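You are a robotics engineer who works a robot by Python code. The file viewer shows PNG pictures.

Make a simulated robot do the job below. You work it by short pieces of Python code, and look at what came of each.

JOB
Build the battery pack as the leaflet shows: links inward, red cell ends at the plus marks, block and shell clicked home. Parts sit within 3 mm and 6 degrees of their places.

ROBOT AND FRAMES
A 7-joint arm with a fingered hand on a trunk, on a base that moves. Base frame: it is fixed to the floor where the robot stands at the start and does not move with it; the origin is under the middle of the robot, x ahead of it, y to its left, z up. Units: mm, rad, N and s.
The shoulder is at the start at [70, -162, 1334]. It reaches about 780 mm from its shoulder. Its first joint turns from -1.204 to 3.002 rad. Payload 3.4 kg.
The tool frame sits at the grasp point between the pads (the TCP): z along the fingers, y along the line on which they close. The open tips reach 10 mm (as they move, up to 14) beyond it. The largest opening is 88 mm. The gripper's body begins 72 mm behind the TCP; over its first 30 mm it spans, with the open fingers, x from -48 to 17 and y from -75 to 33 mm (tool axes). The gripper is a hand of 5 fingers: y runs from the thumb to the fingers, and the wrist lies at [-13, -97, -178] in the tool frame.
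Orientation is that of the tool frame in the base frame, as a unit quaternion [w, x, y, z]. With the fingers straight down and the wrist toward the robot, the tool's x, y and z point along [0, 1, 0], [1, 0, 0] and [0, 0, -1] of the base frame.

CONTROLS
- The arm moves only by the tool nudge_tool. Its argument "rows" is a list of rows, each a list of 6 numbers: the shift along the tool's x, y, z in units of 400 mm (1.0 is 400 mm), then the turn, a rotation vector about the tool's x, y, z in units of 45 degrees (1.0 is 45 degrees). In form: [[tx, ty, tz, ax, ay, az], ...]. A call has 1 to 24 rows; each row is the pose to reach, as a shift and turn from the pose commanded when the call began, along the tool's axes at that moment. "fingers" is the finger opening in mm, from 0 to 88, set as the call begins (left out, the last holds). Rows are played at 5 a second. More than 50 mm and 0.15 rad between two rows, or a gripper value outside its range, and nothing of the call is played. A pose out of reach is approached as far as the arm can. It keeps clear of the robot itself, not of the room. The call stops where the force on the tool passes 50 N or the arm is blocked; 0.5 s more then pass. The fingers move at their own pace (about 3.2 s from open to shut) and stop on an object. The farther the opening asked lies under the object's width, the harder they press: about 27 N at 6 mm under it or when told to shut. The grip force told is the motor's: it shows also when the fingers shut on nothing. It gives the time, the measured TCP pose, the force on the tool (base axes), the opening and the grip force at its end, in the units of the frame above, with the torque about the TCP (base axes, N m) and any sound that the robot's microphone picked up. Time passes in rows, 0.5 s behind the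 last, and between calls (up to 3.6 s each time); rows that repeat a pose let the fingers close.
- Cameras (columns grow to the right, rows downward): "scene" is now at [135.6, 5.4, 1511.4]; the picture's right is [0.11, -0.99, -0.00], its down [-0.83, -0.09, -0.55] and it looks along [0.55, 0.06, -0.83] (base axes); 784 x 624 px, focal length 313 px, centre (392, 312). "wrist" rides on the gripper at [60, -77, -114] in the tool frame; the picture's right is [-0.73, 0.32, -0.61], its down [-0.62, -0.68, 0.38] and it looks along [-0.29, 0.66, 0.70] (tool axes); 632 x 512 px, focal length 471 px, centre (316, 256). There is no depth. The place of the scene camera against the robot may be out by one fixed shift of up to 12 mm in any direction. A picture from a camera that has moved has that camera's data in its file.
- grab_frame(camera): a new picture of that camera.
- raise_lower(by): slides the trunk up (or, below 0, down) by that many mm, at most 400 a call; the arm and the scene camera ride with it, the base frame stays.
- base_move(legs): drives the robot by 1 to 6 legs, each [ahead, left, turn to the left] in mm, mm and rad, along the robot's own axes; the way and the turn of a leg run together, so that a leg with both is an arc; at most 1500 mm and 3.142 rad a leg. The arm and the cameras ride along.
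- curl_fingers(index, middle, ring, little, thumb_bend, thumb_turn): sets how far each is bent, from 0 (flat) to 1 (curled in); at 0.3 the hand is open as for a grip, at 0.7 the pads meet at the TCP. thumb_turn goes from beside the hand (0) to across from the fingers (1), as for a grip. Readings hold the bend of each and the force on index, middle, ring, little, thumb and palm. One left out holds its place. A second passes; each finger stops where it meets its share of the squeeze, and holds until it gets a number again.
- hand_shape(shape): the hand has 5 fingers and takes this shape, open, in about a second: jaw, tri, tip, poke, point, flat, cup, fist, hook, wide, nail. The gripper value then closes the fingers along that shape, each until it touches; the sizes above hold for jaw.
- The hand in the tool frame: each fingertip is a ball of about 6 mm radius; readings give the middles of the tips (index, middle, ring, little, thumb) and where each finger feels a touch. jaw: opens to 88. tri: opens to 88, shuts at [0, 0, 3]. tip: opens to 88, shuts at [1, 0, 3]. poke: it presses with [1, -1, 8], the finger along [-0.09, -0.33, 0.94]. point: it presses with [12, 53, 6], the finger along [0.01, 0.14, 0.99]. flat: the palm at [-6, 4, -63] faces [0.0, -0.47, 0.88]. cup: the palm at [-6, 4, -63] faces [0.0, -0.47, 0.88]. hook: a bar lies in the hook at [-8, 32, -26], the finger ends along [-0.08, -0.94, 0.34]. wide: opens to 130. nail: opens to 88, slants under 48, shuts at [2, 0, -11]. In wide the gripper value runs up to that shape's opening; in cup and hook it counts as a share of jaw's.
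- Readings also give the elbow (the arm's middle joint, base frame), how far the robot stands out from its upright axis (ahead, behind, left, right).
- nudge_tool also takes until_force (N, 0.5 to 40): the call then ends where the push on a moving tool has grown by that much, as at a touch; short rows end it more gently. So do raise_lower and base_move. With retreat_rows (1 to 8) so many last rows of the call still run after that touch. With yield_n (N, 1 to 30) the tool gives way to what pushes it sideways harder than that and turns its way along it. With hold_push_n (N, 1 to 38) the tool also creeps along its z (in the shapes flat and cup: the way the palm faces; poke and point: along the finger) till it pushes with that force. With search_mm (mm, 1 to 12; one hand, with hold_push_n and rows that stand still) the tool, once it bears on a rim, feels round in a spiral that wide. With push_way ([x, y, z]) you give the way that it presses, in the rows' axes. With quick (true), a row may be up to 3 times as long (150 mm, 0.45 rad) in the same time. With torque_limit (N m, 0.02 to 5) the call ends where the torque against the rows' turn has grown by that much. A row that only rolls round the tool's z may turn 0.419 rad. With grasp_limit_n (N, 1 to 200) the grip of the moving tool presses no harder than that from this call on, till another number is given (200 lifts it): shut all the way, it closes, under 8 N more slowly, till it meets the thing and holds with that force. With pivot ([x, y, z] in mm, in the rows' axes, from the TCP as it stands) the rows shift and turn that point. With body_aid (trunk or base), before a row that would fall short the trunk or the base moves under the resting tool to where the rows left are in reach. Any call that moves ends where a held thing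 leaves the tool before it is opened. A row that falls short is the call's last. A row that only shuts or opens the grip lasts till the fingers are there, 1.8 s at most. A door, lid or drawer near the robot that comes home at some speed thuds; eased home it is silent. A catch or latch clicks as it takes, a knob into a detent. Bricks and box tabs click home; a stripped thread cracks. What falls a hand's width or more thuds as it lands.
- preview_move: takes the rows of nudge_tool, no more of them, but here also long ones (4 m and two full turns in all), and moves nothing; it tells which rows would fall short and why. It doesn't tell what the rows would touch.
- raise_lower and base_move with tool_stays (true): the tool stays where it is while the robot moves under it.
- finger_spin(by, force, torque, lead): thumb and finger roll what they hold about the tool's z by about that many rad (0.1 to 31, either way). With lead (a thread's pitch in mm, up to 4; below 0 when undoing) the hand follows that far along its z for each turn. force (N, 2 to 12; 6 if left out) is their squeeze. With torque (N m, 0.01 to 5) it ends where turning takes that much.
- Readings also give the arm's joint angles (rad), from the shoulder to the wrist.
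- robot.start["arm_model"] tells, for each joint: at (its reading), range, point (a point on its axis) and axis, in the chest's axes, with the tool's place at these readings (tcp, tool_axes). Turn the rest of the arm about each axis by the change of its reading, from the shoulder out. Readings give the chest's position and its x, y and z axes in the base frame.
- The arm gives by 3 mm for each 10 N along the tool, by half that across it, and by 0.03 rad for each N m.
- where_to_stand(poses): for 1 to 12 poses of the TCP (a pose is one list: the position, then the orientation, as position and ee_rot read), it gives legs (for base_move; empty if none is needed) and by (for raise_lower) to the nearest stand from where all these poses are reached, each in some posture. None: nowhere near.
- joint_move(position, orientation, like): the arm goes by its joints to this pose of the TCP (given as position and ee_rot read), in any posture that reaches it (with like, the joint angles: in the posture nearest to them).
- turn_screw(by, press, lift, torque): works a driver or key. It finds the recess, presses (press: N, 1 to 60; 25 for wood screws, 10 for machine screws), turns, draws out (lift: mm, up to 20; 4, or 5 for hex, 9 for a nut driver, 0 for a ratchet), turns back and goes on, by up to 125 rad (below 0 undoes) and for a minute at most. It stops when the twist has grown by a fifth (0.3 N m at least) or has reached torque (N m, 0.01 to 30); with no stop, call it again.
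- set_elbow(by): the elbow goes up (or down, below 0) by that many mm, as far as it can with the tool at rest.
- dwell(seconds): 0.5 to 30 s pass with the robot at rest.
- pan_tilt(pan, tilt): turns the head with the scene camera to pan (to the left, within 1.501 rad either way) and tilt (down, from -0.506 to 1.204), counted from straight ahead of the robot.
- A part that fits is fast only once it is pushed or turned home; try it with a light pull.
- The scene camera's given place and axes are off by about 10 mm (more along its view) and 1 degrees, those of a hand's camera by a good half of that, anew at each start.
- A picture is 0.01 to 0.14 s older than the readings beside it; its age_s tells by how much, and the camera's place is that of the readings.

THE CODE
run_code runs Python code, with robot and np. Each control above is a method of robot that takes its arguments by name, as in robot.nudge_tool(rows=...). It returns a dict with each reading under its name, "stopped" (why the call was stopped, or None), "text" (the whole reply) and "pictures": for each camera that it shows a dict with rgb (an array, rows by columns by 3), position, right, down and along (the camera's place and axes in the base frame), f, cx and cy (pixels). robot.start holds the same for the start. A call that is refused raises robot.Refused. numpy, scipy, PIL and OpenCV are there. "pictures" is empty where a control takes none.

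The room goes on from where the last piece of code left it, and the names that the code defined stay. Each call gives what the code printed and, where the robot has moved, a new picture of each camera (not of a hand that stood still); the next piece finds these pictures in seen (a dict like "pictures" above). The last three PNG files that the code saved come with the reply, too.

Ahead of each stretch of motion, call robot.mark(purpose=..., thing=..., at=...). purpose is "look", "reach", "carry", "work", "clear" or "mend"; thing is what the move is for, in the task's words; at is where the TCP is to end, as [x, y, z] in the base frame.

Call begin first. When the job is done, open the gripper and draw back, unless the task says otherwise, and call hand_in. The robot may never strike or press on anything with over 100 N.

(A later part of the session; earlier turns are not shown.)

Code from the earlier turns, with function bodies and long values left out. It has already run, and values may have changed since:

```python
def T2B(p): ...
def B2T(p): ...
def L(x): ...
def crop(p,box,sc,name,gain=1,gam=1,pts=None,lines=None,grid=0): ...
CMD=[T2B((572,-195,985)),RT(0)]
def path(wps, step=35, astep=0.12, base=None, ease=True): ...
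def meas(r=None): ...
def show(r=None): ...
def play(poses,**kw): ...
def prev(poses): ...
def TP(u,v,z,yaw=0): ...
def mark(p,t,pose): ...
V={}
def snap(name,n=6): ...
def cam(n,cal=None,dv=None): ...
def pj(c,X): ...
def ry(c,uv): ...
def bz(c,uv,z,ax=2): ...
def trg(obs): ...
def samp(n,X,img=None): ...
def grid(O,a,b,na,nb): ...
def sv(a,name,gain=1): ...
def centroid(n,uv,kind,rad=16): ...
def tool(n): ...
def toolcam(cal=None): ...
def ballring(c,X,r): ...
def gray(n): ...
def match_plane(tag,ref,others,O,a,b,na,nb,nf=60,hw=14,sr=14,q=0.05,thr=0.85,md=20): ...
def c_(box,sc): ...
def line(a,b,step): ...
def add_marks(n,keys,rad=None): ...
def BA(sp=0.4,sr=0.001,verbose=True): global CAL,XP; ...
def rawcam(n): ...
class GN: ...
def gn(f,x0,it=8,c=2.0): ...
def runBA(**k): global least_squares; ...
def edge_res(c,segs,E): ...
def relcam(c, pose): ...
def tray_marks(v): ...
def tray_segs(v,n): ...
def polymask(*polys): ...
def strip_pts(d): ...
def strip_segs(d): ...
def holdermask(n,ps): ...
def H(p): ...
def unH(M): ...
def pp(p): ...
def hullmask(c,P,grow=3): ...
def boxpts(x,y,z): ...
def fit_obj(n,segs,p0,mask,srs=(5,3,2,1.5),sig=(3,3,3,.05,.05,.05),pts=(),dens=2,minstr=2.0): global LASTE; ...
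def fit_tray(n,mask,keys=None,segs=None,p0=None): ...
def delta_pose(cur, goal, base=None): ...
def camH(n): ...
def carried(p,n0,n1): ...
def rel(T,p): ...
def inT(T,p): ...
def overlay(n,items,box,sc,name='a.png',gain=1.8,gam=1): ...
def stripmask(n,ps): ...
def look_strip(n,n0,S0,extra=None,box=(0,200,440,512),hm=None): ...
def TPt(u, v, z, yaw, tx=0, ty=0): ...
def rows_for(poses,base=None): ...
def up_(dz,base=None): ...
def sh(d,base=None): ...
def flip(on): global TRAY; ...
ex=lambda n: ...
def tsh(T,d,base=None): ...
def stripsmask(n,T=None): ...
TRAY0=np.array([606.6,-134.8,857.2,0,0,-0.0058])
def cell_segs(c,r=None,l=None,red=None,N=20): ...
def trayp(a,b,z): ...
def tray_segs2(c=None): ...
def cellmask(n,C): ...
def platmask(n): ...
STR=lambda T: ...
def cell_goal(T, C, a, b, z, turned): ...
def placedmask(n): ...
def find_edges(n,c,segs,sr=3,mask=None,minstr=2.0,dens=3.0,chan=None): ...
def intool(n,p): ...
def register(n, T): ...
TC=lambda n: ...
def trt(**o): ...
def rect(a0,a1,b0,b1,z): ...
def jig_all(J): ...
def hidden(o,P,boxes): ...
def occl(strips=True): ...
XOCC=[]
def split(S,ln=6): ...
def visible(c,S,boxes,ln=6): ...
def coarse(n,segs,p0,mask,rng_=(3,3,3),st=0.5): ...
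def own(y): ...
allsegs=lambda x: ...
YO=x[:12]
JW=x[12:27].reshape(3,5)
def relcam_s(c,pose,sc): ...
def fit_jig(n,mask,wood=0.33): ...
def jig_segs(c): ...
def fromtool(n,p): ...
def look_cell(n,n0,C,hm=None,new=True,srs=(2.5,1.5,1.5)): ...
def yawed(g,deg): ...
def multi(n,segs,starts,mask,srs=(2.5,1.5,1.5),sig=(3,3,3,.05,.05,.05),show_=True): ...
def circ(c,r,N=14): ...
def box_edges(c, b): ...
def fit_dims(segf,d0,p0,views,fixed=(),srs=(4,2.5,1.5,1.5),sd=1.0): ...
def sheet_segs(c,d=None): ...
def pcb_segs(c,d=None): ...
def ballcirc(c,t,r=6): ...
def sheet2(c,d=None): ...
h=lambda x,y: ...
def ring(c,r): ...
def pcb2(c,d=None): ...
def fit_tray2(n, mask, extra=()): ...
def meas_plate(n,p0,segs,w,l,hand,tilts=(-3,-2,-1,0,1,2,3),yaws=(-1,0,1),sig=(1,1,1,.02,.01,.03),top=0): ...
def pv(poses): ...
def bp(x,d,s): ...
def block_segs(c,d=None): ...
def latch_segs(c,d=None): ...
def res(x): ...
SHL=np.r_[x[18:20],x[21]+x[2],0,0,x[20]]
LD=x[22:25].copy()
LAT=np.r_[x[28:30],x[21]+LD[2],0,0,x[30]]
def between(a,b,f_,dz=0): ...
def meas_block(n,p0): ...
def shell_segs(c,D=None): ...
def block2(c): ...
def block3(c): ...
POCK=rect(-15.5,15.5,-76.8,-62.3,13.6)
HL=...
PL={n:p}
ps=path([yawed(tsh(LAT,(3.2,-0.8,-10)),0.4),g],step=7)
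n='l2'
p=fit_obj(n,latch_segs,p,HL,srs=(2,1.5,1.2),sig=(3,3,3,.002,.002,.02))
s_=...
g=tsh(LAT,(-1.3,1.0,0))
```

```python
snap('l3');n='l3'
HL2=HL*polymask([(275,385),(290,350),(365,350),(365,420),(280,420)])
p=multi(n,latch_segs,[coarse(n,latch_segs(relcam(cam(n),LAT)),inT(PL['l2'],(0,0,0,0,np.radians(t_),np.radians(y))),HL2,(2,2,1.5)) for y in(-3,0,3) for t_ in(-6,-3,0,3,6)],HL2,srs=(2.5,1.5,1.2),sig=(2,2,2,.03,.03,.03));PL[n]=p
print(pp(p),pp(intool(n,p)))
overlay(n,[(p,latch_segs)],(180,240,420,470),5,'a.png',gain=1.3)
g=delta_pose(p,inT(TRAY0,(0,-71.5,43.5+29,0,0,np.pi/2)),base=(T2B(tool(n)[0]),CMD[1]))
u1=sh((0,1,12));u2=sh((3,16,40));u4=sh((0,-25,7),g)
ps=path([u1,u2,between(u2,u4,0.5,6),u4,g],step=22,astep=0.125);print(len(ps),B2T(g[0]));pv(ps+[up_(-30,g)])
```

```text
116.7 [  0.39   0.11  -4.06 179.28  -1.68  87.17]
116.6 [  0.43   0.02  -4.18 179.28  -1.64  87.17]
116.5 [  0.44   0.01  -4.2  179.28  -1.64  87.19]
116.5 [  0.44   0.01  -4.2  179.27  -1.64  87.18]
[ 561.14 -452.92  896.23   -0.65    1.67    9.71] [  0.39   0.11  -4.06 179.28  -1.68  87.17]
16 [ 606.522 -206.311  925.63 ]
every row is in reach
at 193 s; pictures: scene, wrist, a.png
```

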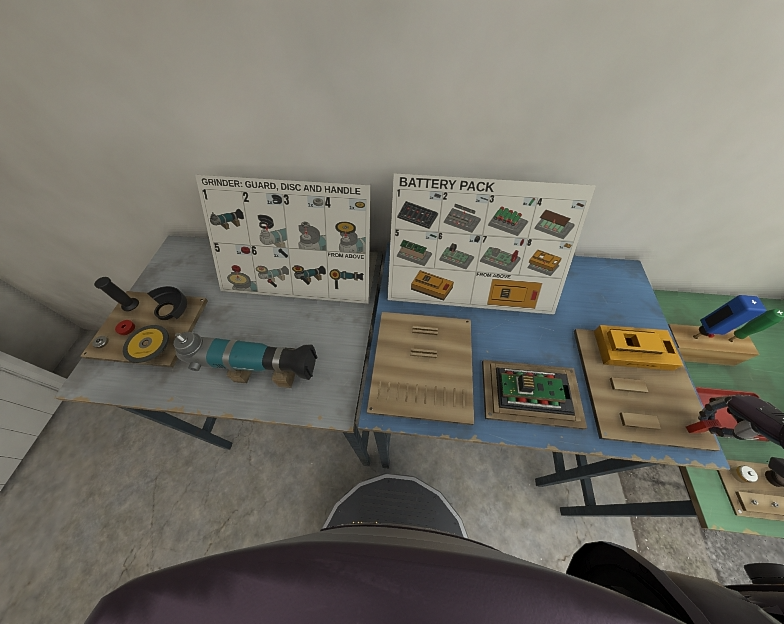

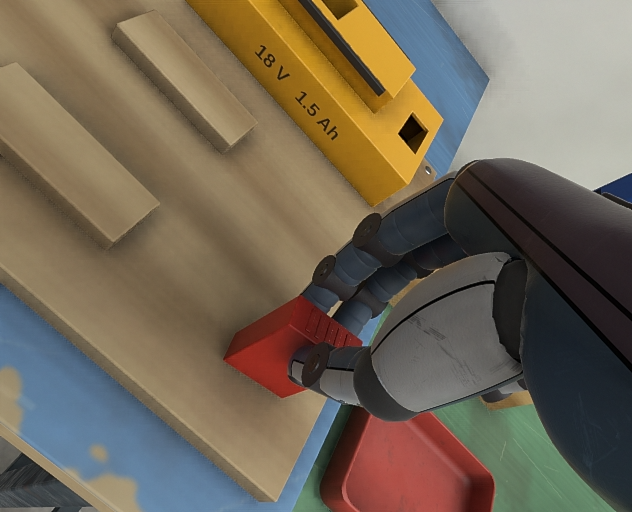

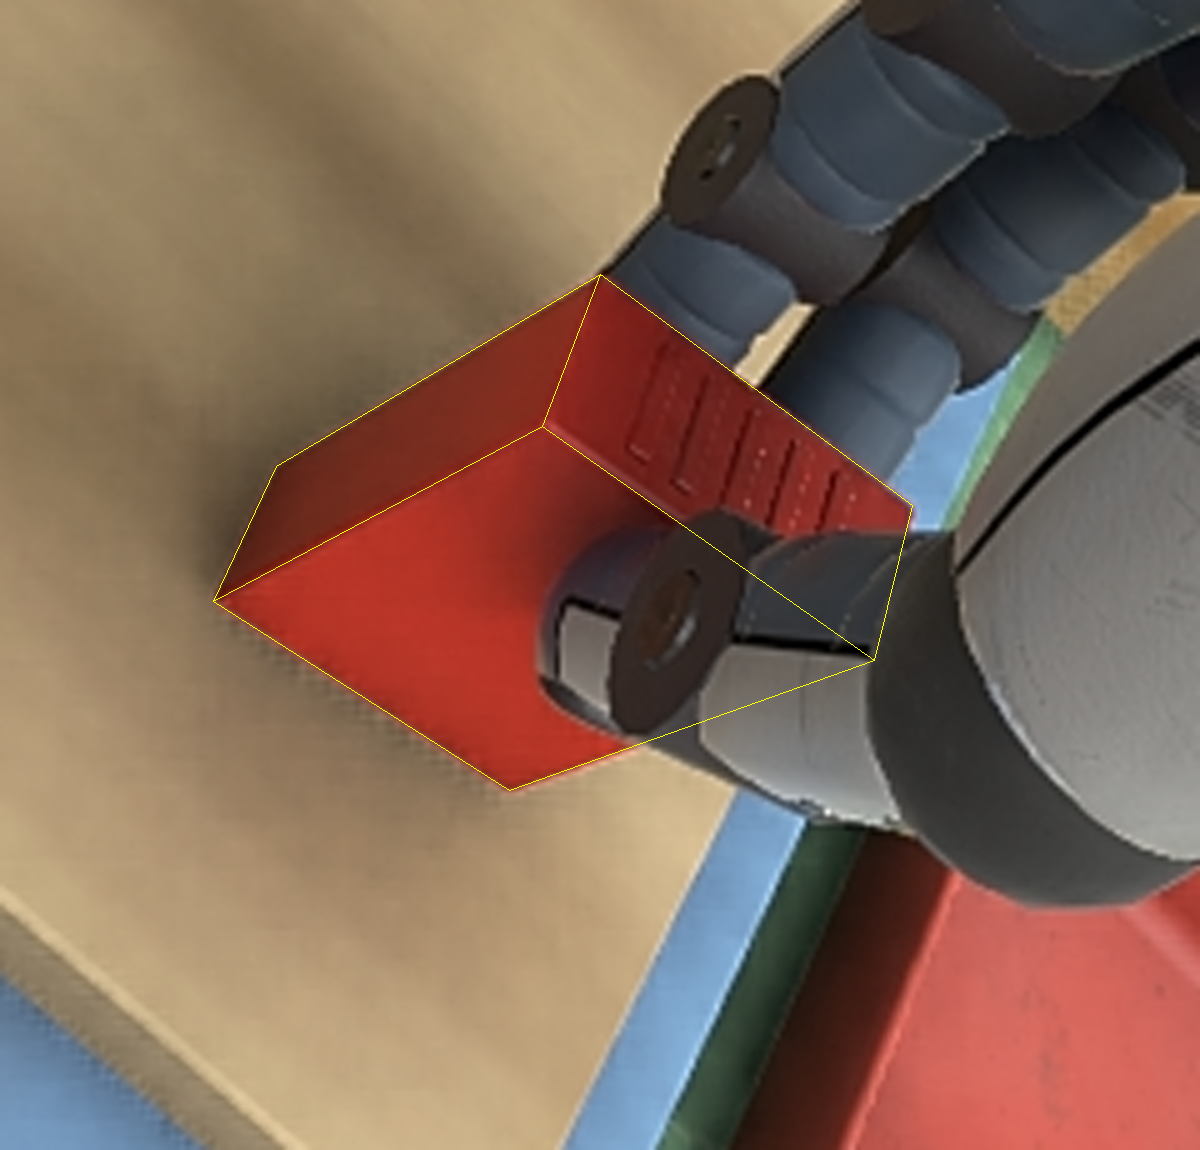

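```python
mark('carry','red latch',g)
r=play(ps)
```

```text
t 197.1 stopped None | TCP [ 604.3 -204.7  925.3] cmd [ 606.5 -206.3  925.6] yaw 86.7 z [-0.016  0.032 -0.999] | F [-0.3 -0.1 -0.1] M [0.02 0.   0.01] | w 8.6 12.6 [7.0, 5.3, 0.0, 0.0, 12.4, 0.0]
  q [0.311, 1.08, -0.592, 1.395, 1.843, -1.253, -1.623] tips [[6.4, 10.0, 3.7], [-7.5, 11.2, 2.7], [-21.2, -5.8, -55.3], [-30.7, -4.6, -58.4], [0.6, -10.3, 1.9]] chest [ 226.8  118.6 1333.1]
   touch [[7.5, 7.0, 2.9], [-7.8, 6.6, 3.6], None, None, [0.0, -5.4, 3.1]]
   joints allow a turn about the tool's z of [0.873, -1.92]
at 197 s; pictures: scene, wrist
```

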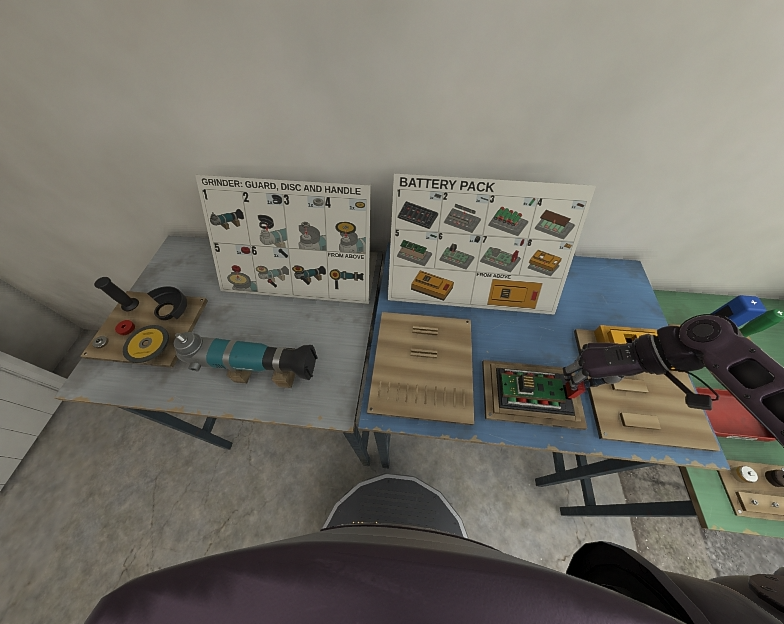

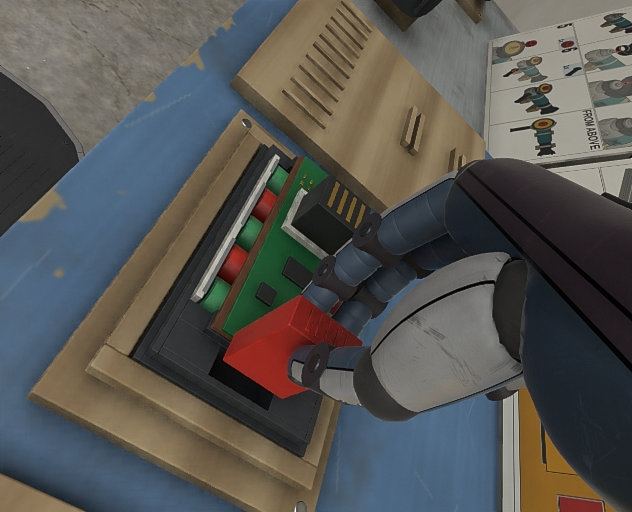

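```python
snap('l4')
XOCC.append((-17.5,17.5,3,33,24,27.5));XOCC.append((-14.3,14.3,6,30,24,49.5))
def meas_latch(n,p0,ts=(-4,-2,0,2,4),segs=latch_segs):
    p=multi(n,segs,[inT(inT(p0,(0,0,-6.5,np.radians(a),np.radians(t_),0)),(0,0,6.5,0,0,0)) for a in(-1.5,0,1.5) for t_ in ts],HL2,srs=(2.5,1.5,1.2),sig=(.3,.3,.3,.02,.02,.02))
    m=HL2*hullmask(relcam(cam(n),p),boxpts((-LD[0],LD[0]),(-LD[1],LD[1]),(-LD[2],0)))
    T=fit_jig(n,m)
    S=inT(T,(0,-69.55,0,0,0,0));r_=rel(S,inT(p,(0,0,0,0,0,-np.pi/2)))
    print('tray',pp(T),'\nlatch in pocket',pp(r_),'bottom',inT(r_,(0,0,-LD[2],0,0,0))[:3].round(2))
    overlay(n,[(p,segs),(T,[g for _,g in visible(relcam(cam(n),T),jig_all(JW)+own(YO),occl(2))]+POCK)],(40,150,440,512),3,'a.png',gain=1.8)
    PL[n]=p;return p,S
p,S=meas_latch('l4',carried(PL['l3'],'l3','l4'))
```

```text
92.1 [   0.15    0.5    -4.22 -179.69   -2.6    87.49]
91.7 [   0.1     0.5    -4.12 -179.67   -2.53   87.68]
91.3 [   0.08    0.44   -4.14 -179.64   -2.48   87.7 ]
91.2 [   0.12    0.4    -4.21 -179.69   -2.46   87.74]
  jig n 160 539 med 0.52 0.46
tray [ 605.53 -135.69  857.53    0.02   -0.01   -0.35] 
latch in pocket [-1.57  0.27 72.64 -0.8   1.3  -0.51] bottom [-2.56 -0.33 29.11]
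at 197 s; pictures: a.png
```

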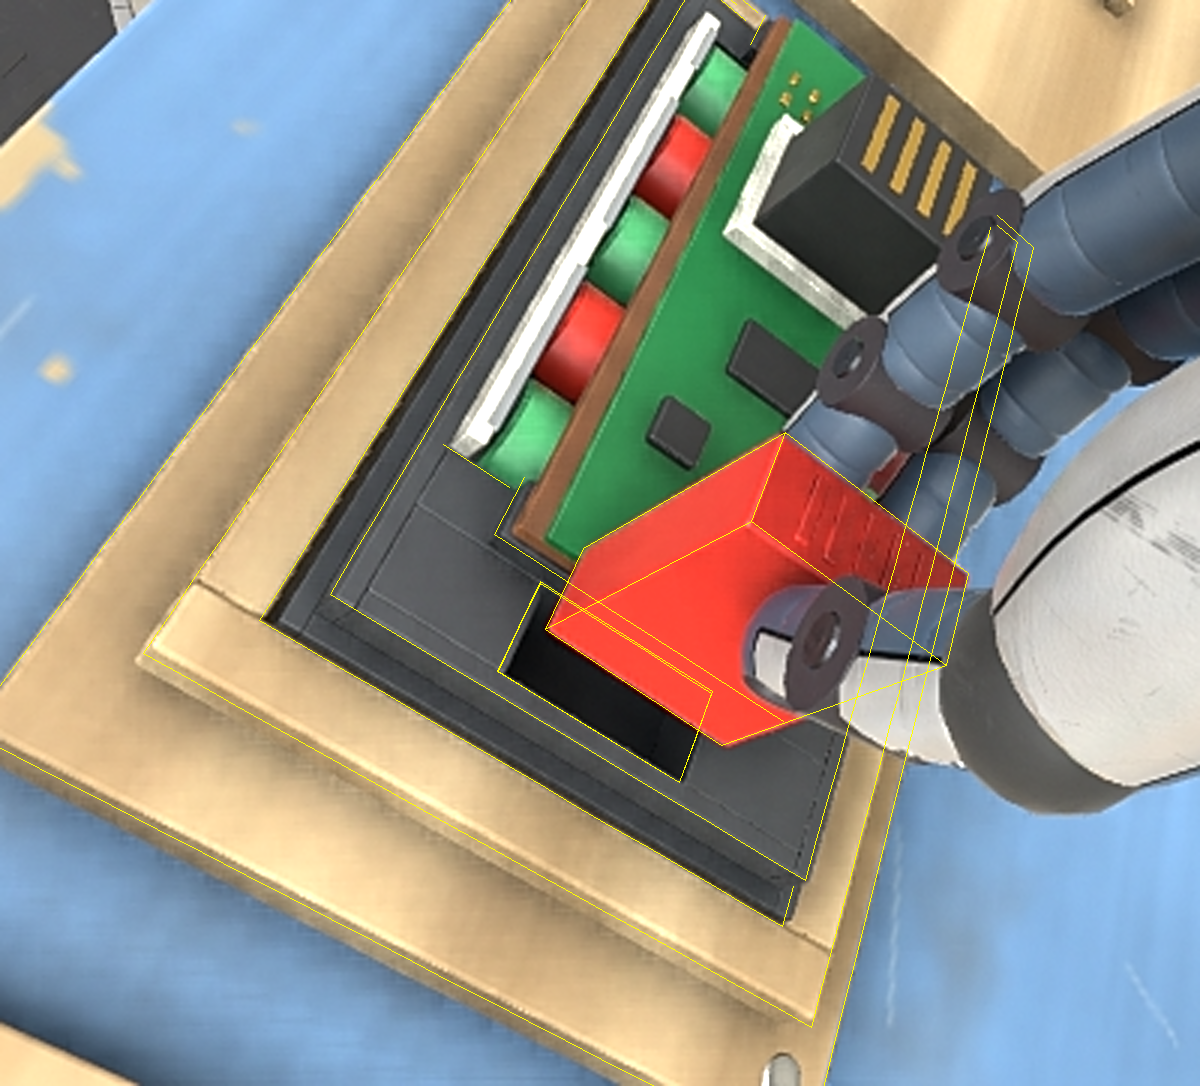

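```python
T=inT(S,(0,69.55,0,0,0,0))
overlay('l4',[(T,POCK)],(180,300,310,430),9,'a.png',gain=3)
crop(V['l4'],(120,280,340,470),6,'b.png',gain=3)
```

```text
at 197 s; pictures: a.png, b.png
```

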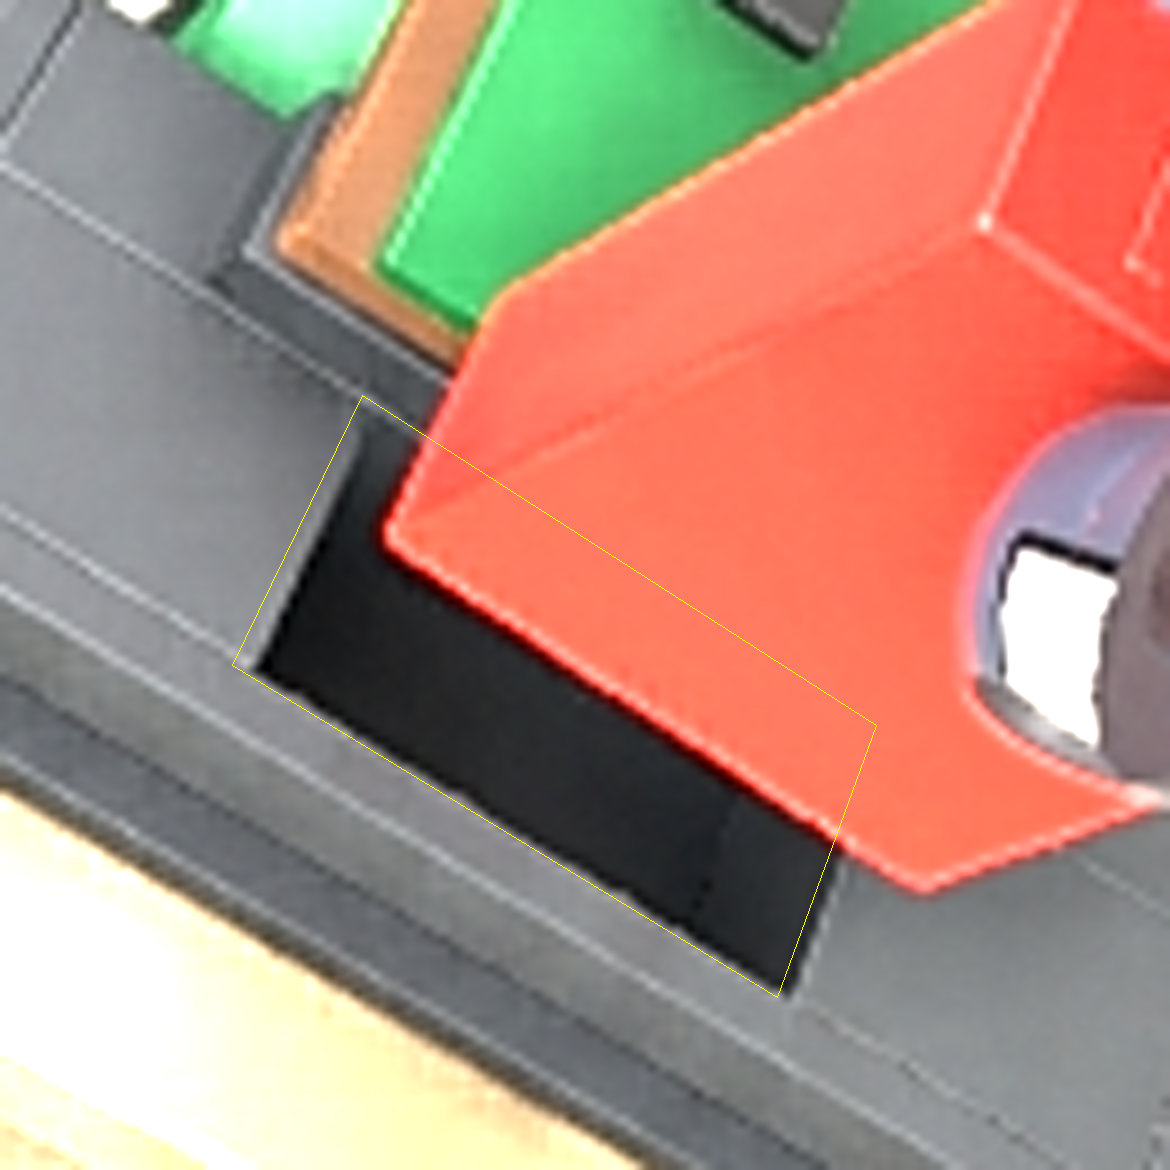

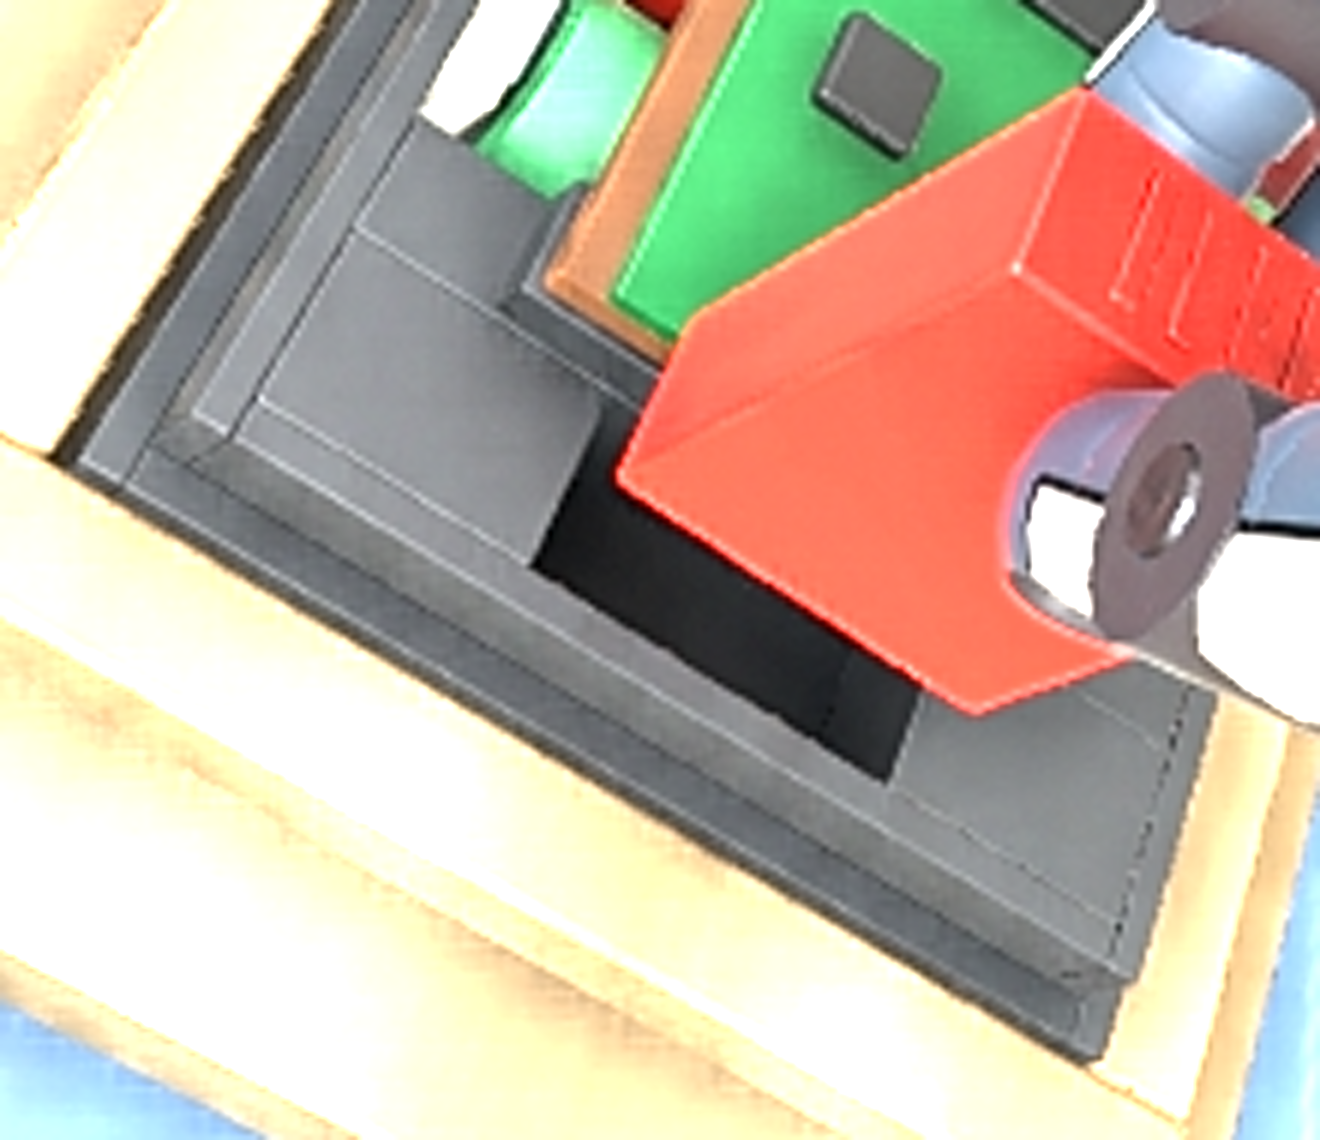

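```python
f=c_((120,280,340,470),6)
PT=[((-39.9,-79.6,13.6),(190,412)),((39.9,-79.6,13.6),(1137,982)),((-36.9,-76.6,13.6),(258,400)),((-36.9,-62.6,13.6),(357,228)),((36.9,-76.6,13.6),(1120,930)),((36.9,-62.6,13.6),(1168,750)),((-15.4,-76.6,13.6),(531,569)),((15.4,-76.6,13.6),(892,784)),((-15.4,-62.6,13.6),(607,392)),((-25.8,-62.6,18.4),(522,288))]
o=gn(lambda x:np.concatenate([(pj(relcam(cam('l4'),x),np.array(P))-f(*u))/0.4 for P,u in PT]+[x[3:5]/0.003,(x[2:3]-T[2])/1.0]),T.copy(),c=3);T4=o.x
c=relcam(cam('l4'),T4);print(pp(T4),o.sd)
for P,u in PT:print(P,bz(c,f(*u),P[2]).round(2))
print('wall foot',bz(c,f(152,437),-39.9,0),bz(c,f(152,437),-79.6,1))
for z in(4,5,6):print(z,bz(c,f(78,460),z),bz(c,f(1100,1058),z))
def as_seen(n,T,segs,mask,sr=1.8):
    c=relcam(cam(n),T);out=[]
    for g in segs:
        A,B=np.array(g[0],float),np.array(g[1],float)
        E=find_edges(n,c,[(A,B)],sr,mask,dens=2,minstr=3)
        if len(E)<5:continue
        t=(B-A)/np.linalg.norm(B-A);nn=np.array([-t[1],t[0],0]);X=np.array([bz(c,u,A[2]) for i,u in E])
        s_=(X-A)@t;d=(X-A)@nn;ok=np.abs(d-np.median(d))<0.3
        if ok.mean()<0.6:continue
        k=np.polyfit(s_[ok],d[ok],1);out.append(tuple(A+t*x+nn*np.polyval(k,x) for x in(s_[ok].min(),s_[ok].max())))
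    return out
m=HL2*hullmask(relcam(cam('l4'),p),boxpts((-LD[0],LD[0]),(-LD[1],LD[1]),(-LD[2],0)))
wood=[(tuple(rel(T4,inT(T,np.r_[g[0],0,0,0]))[:2])+(g[0][2],),tuple(rel(T4,inT(T,np.r_[g[1],0,0,0]))[:2])+(g[0][2],)) for _,g in visible(relcam(cam('l4'),T),jig_all(JW),occl(2))]
RS=as_seen('l4',T4,rect(-15.4,15.4,-76.6,-62.6,13.6)+[((-21.6,-61.5,23.4),(-21.6,61.5,23.4)),((-21.6,-61.5,21.8),(21.6,-61.5,21.8)),((-24.9,-61.5,19),(-24.9,61.5,19)),((-24.9,-61.5,19),(24.9,-61.5,19)),((-17,3,23.4),(17,3,23.4)),((-17.3,3,23.4),(-17.3,32,23.4))]+wood,m,2.5)
print(len(RS))
def meas_latch(n,p0,ts=(-4,-2,0,2,4),segs=latch_segs):
    p=multi(n,segs,[inT(inT(p0,(0,0,-6.5,np.radians(a),np.radians(t_),0)),(0,0,6.5,0,0,0)) for a in(-1.5,0,1.5) for t_ in ts],HL2,srs=(2.5,1.5,1.2),sig=(.2,.2,.2,.02,.02,.02))
    m=HL2*hullmask(relcam(cam(n),p),boxpts((-LD[0],LD[0]),(-LD[1],LD[1]),(-LD[2],0)),1)
    T=fit_obj(n,RS,coarse(n,RS,T4,m),m,srs=(2,1.5,1.2),sig=(3,3,3,.005,.005,.005))
    S=inT(T,(0,-69.6,0,0,0,0));r_=rel(S,inT(p,(0,0,0,0,0,-np.pi/2)))
    print('tray',pp(T),'\nlatch in pocket',pp(r_),'bottom',inT(r_,(0,0,-LD[2],0,0,0))[:3].round(2))
    overlay(n,[(p,segs),(T,RS)],(100,240,400,480),4,'a.png',gain=1.8)
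    PL[n]=p;return p,S
p,S=meas_latch('l4',carried(PL['l3'],'l3','l4'))
```

```text
[ 606.41 -135.51  857.46   -0.02    0.05   -0.36] [0.267 0.183 0.395 0.003 0.003 0.002]
(-39.9, -79.6, 13.6) [-40.1  -79.63  13.6 ]
(39.9, -79.6, 13.6) [ 39.71 -79.53  13.6 ]
(-36.9, -76.6, 13.6) [-36.74 -76.61  13.6 ]
(-36.9, -62.6, 13.6) [-36.74 -62.57  13.6 ]
(36.9, -76.6, 13.6) [ 37.09 -76.84  13.6 ]
(36.9, -62.6, 13.6) [ 36.73 -62.66  13.6 ]
(-15.4, -76.6, 13.6) [-15.22 -76.75  13.6 ]
(15.4, -76.6, 13.6) [ 15.61 -76.41  13.6 ]
(-15.4, -62.6, 13.6) [-15.77 -62.8   13.6 ]
(-25.8, -62.6, 18.4) [-25.93 -62.28  18.4 ]
wall foot [-39.9   -78.698   5.209] [-40.263 -79.6     7.316]
4 [-43.018 -82.004   4.   ] [ 44.506 -81.777   4.   ]
5 [-43.172 -82.412   5.   ] [ 43.876 -82.185   5.   ]
6 [-43.326 -82.819   6.   ] [ 43.245 -82.594   6.   ]
84
91.6 [   0.08    0.55   -4.1  -179.65   -2.59   87.56]
91.6 [   0.09    0.52   -4.09 -179.67   -2.54   87.67]
91.2 [   0.1     0.44   -4.15 -179.66   -2.48   87.73]
91.0 [   0.08    0.43   -4.14 -179.64   -2.46   87.71]
  fit n 455 med 0.04 rms 0.15 sd [0.034 0.028 0.079 0.001 0.001 0.   ]
tray [ 606.43 -135.51  857.44   -0.04    0.04   -0.37] 
latch in pocket [-2.43  0.11 72.54 -0.72  1.29 -0.55] bottom [-3.42 -0.43 29.01]
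at 197 s; pictures: a.png
```

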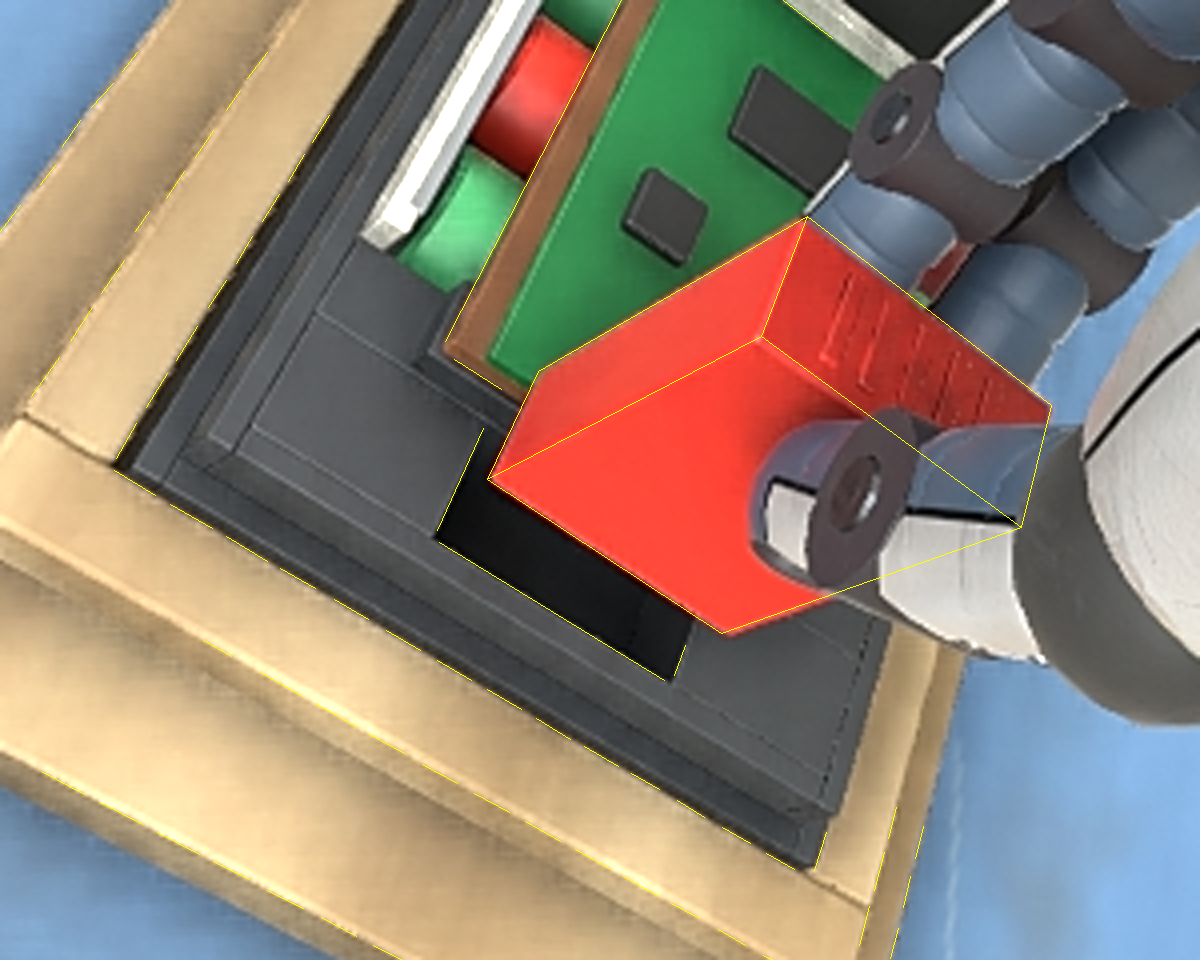

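```python
g0=delta_pose(p,inT(S,(-0.4,-1.6,LD[2]+25,0,0,np.pi/2)));g=up_(-9.2,g0)
print(B2T(g[0]-CMD[0]))
mark('carry','red latch',g)
r=play(line(CMD,g0,2.5)+line(g0,g,2),until_force=2)
```

```text
[  2.131  -1.64  -13.147]
t 198.8 stopped None | TCP [ 606.6 -209.3  913.4] cmd [ 608.7 -208.   912.5] yaw 87.4 z [ 0.011  0.039 -0.999] | F [0.  0.  0.1] M [-0.03  0.01  0.02] | w 8.8 12.9 [8.0, 5.0, 0.0, 0.1, 13.1, 0.1]
  q [0.3, 1.054, -0.586, 1.346, 1.843, -1.241, -1.691] tips [[7.0, 10.1, 3.2], [-7.5, 11.2, 2.7], [-21.1, -4.5, -54.4], [-30.7, -4.6, -58.4], [0.6, -10.3, 1.9]] chest [ 226.9  118.7 1333.1]
   touch [[7.1, 7.4, 2.9], [-7.3, 5.9, 3.4], None, None, [-0.5, -6.1, 3.2]]
   joints allow a turn about the tool's z of [0.873, -1.92]
at 199 s; pictures: scene, wrist
```

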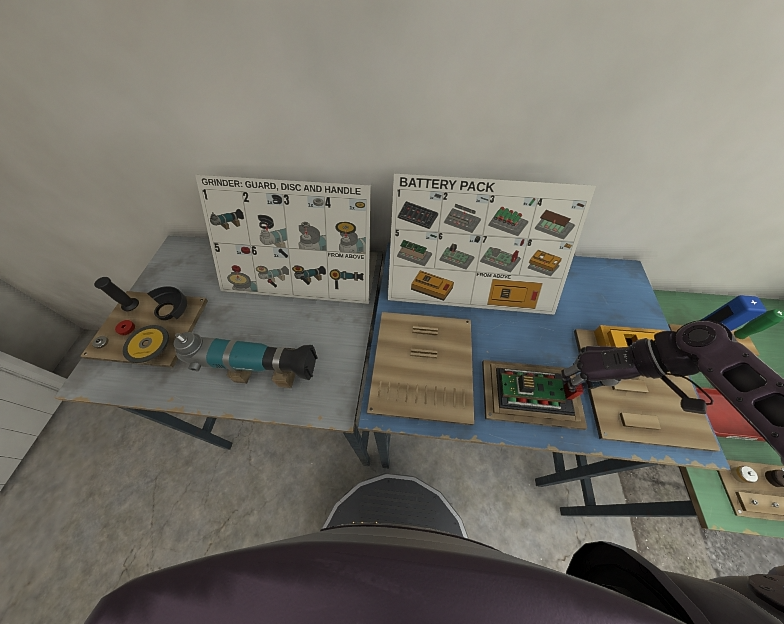

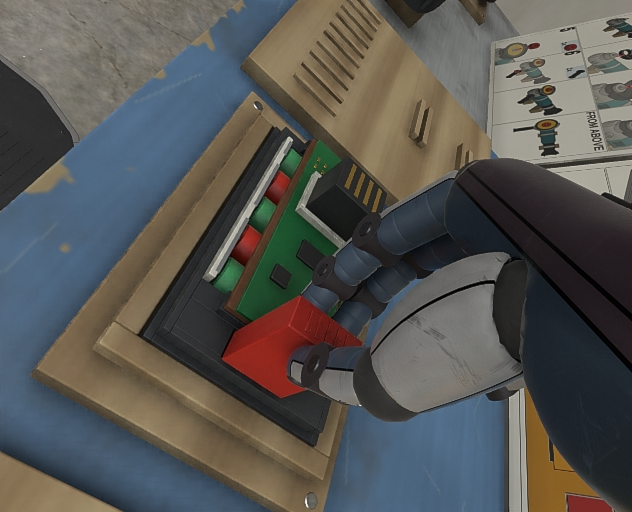

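```python
snap('l5')
p,S=meas_latch('l5',carried(PL['l4'],'l4','l5'),ts=(-2,0,2))
```

```text
111.4 [   0.39    0.21   -4.07 -179.76   -2.06   87.83]
111.4 [   0.39    0.19   -4.11 -179.75   -2.05   87.84]
111.3 [   0.38    0.23   -4.05 -179.76   -2.07   87.83]
111.2 [   0.39    0.2    -4.08 -179.77   -2.05   87.85]
  fit n 384 med 0.06 rms 0.18 sd [0.039 0.035 0.072 0.001 0.001 0.   ]
tray [ 606.15 -136.82  857.08   -0.1     0.16   -0.36] 
latch in pocket [-1.27 -2.82 59.41  0.17 -0.5  -0.17] bottom [-0.89 -2.69 15.87]
at 199 s; pictures: a.png
```

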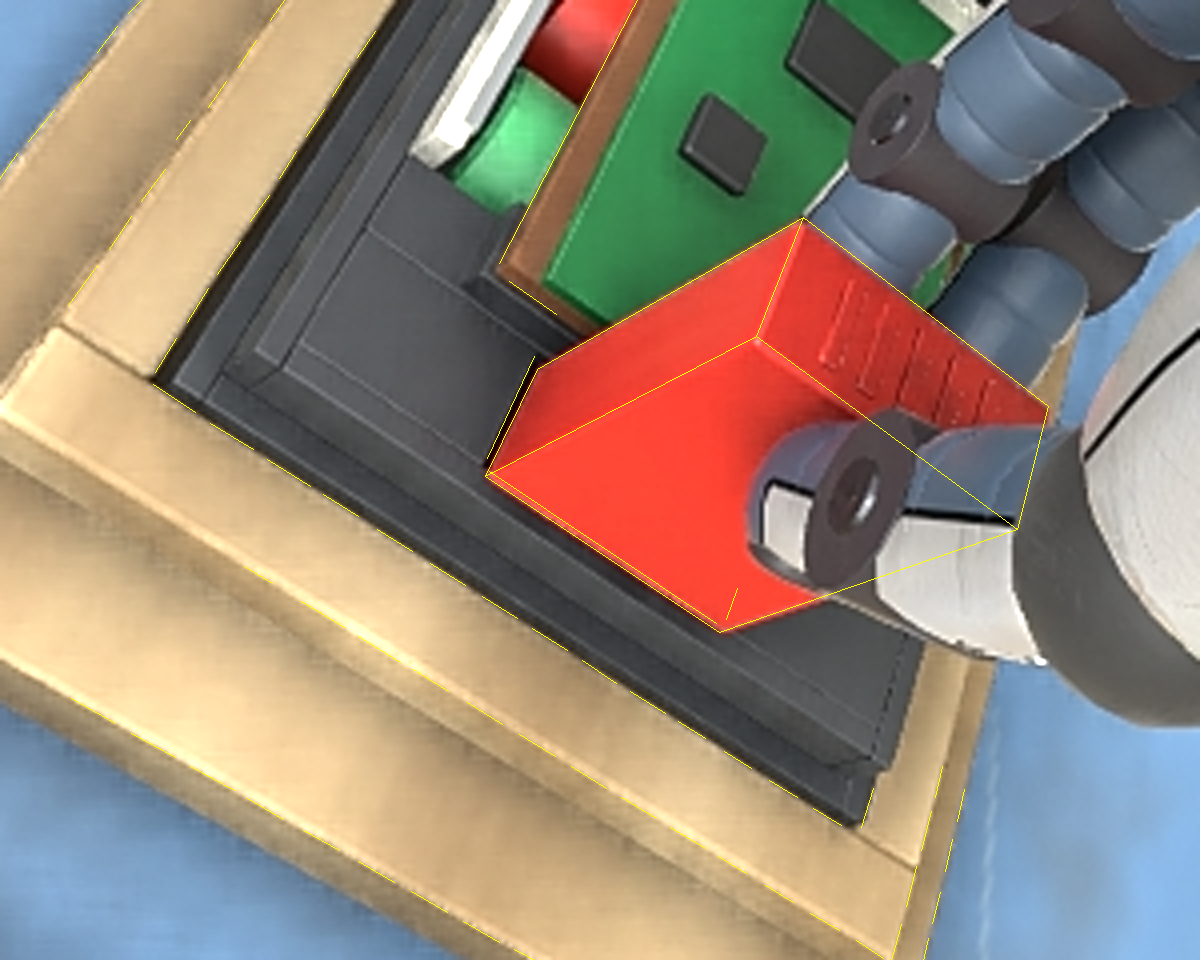

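```python
g0=tsh(S,(0.75,3.0,-0.6));g=up_(-5,g0)
mark('carry','red latch',g)
r=play(line(CMD,g0,1.6)+line(g0,g,1.0),until_force=2)
```

```text
t 200.8 stopped None | TCP [ 608.6 -205.2  908.7] cmd [ 609.4 -205.   906.9] yaw 87.4 z [ 0.011  0.037 -0.999] | F [1.1 0.2 0.5] M [ 0.01  0.03 -0.01] | w 8.6 13.0 [8.1, 5.0, 0.0, 0.1, 13.2, 0.0]
  q [0.305, 1.04, -0.592, 1.335, 1.831, -1.237, -1.693] tips [[7.0, 10.1, 3.2], [-7.5, 11.2, 2.7], [-21.1, -4.5, -54.4], [-30.7, -4.6, -58.4], [0.6, -10.3, 1.9]] chest [ 226.7  118.6 1333.1]
   touch [[7.0, 6.4, 2.8], [-8.0, 6.5, 3.0], None, None, [0.6, -6.3, 3.2]]
   joints allow a turn about the tool's z of [0.873, -1.92]
at 201 s; pictures: scene, wrist
```

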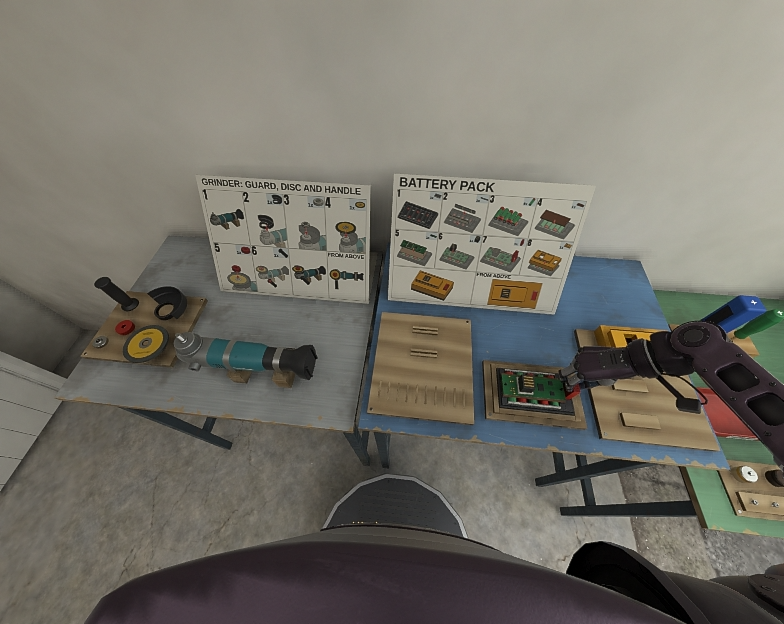

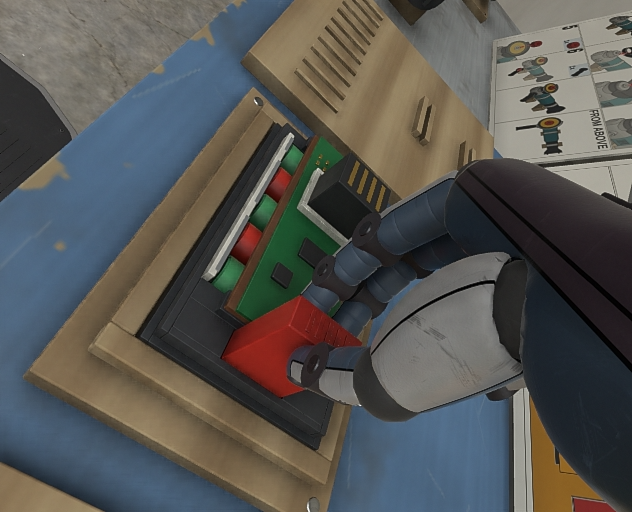

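```python
snap('l6')
def latch3(c):
    a,b,h=LD;S=box_edges(c,(-a,a,-b,b,-h+14,0));return [s_ for s_ in S if max(s_[0][2],s_[1][2])>-1]
p,S=meas_latch('l6',carried(PL['l5'],'l5','l6'),ts=(-2,0,2),segs=latch3)
crop(V['l6'],(190,290,320,420),8,'b.png',gain=2.5)
```

```text
55.0 [   0.16   -0.01   -4.31 -178.05   -2.07   87.62]
54.9 [   0.2    -0.06   -4.38 -178.07   -2.12   87.65]
54.3 [   0.11    0.09   -4.19 -178.08   -2.12   87.61]
54.3 [   0.12    0.07   -4.2  -178.09   -2.09   87.65]
  fit n 386 med 0.06 rms 0.22 sd [0.039 0.034 0.069 0.001 0.001 0.   ]
tray [ 605.59 -135.67  857.22    0.      0.05   -0.33] 
latch in pocket [ 0.45 -0.09 55.31  0.07  1.26  0.05] bottom [-0.51 -0.04 11.77]
at 201 s; pictures: a.png, b.png
```

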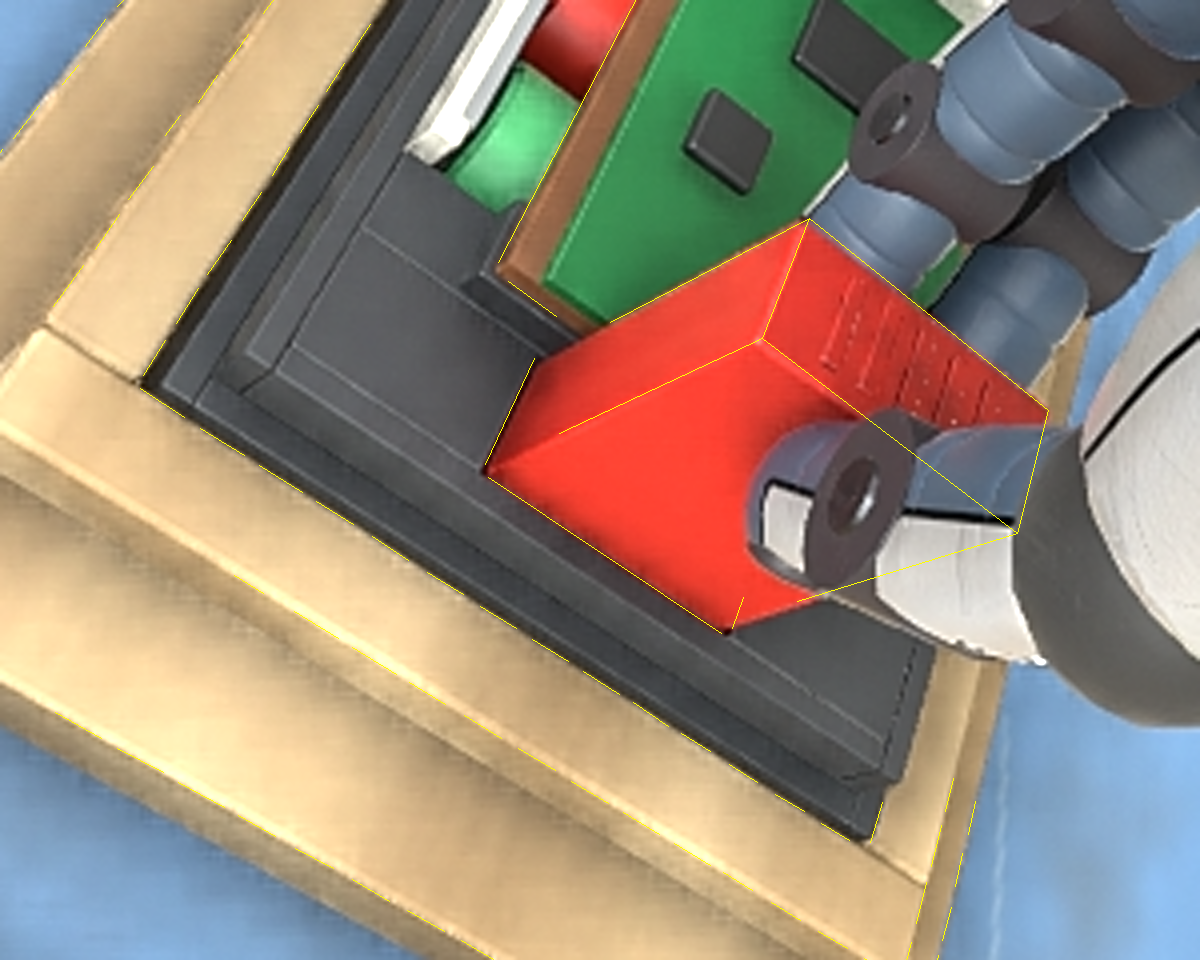

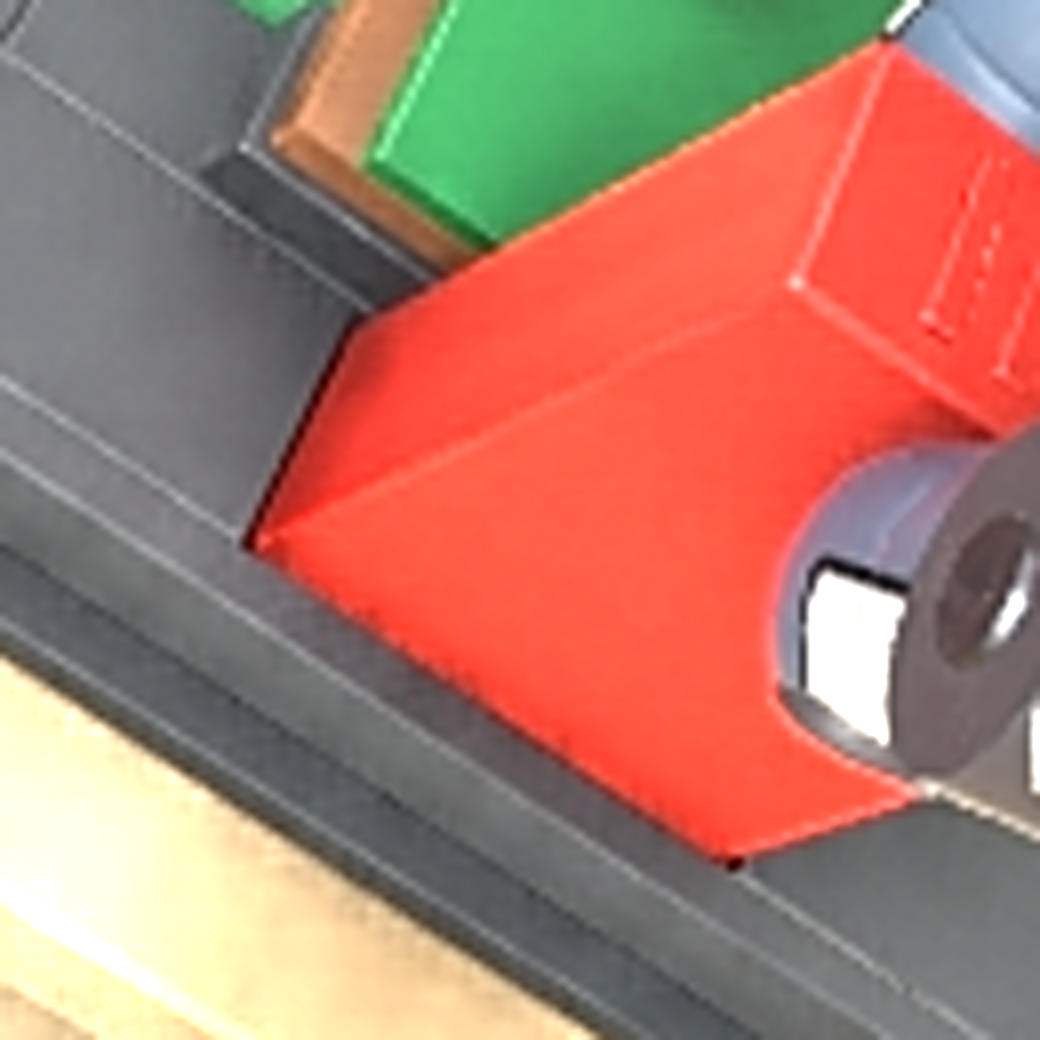

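```python
Z6=tuple(CMD);g=up_(-13.5)
mark('carry','red latch',g)
r=play(line(CMD,up_(-9),2.2)+line(up_(-9),g,1.1),until_force=4)
```

```text
t 203.6 stopped stopped in row 10: the force on the tool changed by as much as was asked; the commanded pose now lies on the row's line, as far along as the tool got | TCP [ 608.2 -204.5  896. ] cmd [ 608.2 -204.5  896. ] yaw 87.4 z [ 0.011  0.037 -0.999] | F [ 0.1 -1.1  0.4] M [-0.02 -0.05 -0.03] | w 8.7 12.8 [8.2, 5.2, 0.1, 0.0, 13.4, 0.0]
  q [0.307, 1.011, -0.597, 1.292, 1.82, -1.236, -1.723] tips [[7.0, 10.1, 3.2], [-7.5, 11.2, 2.7], [-21.1, -4.5, -54.4], [-30.7, -4.6, -58.4], [0.6, -10.3, 1.9]] chest [ 226.6  118.8 1333.1]
   touch [[7.1, 5.4, 2.5], [-8.6, 7.1, 2.4], None, None, [-0.9, -5.8, 2.7]]
   joints allow a turn about the tool's z of [0.873, -1.92]
   stopped in row 10 the force on the tool changed by as much as was asked; the commanded pose now lies on the row's line, as far along as the tool got
at 204 s; pictures: scene, wrist
```

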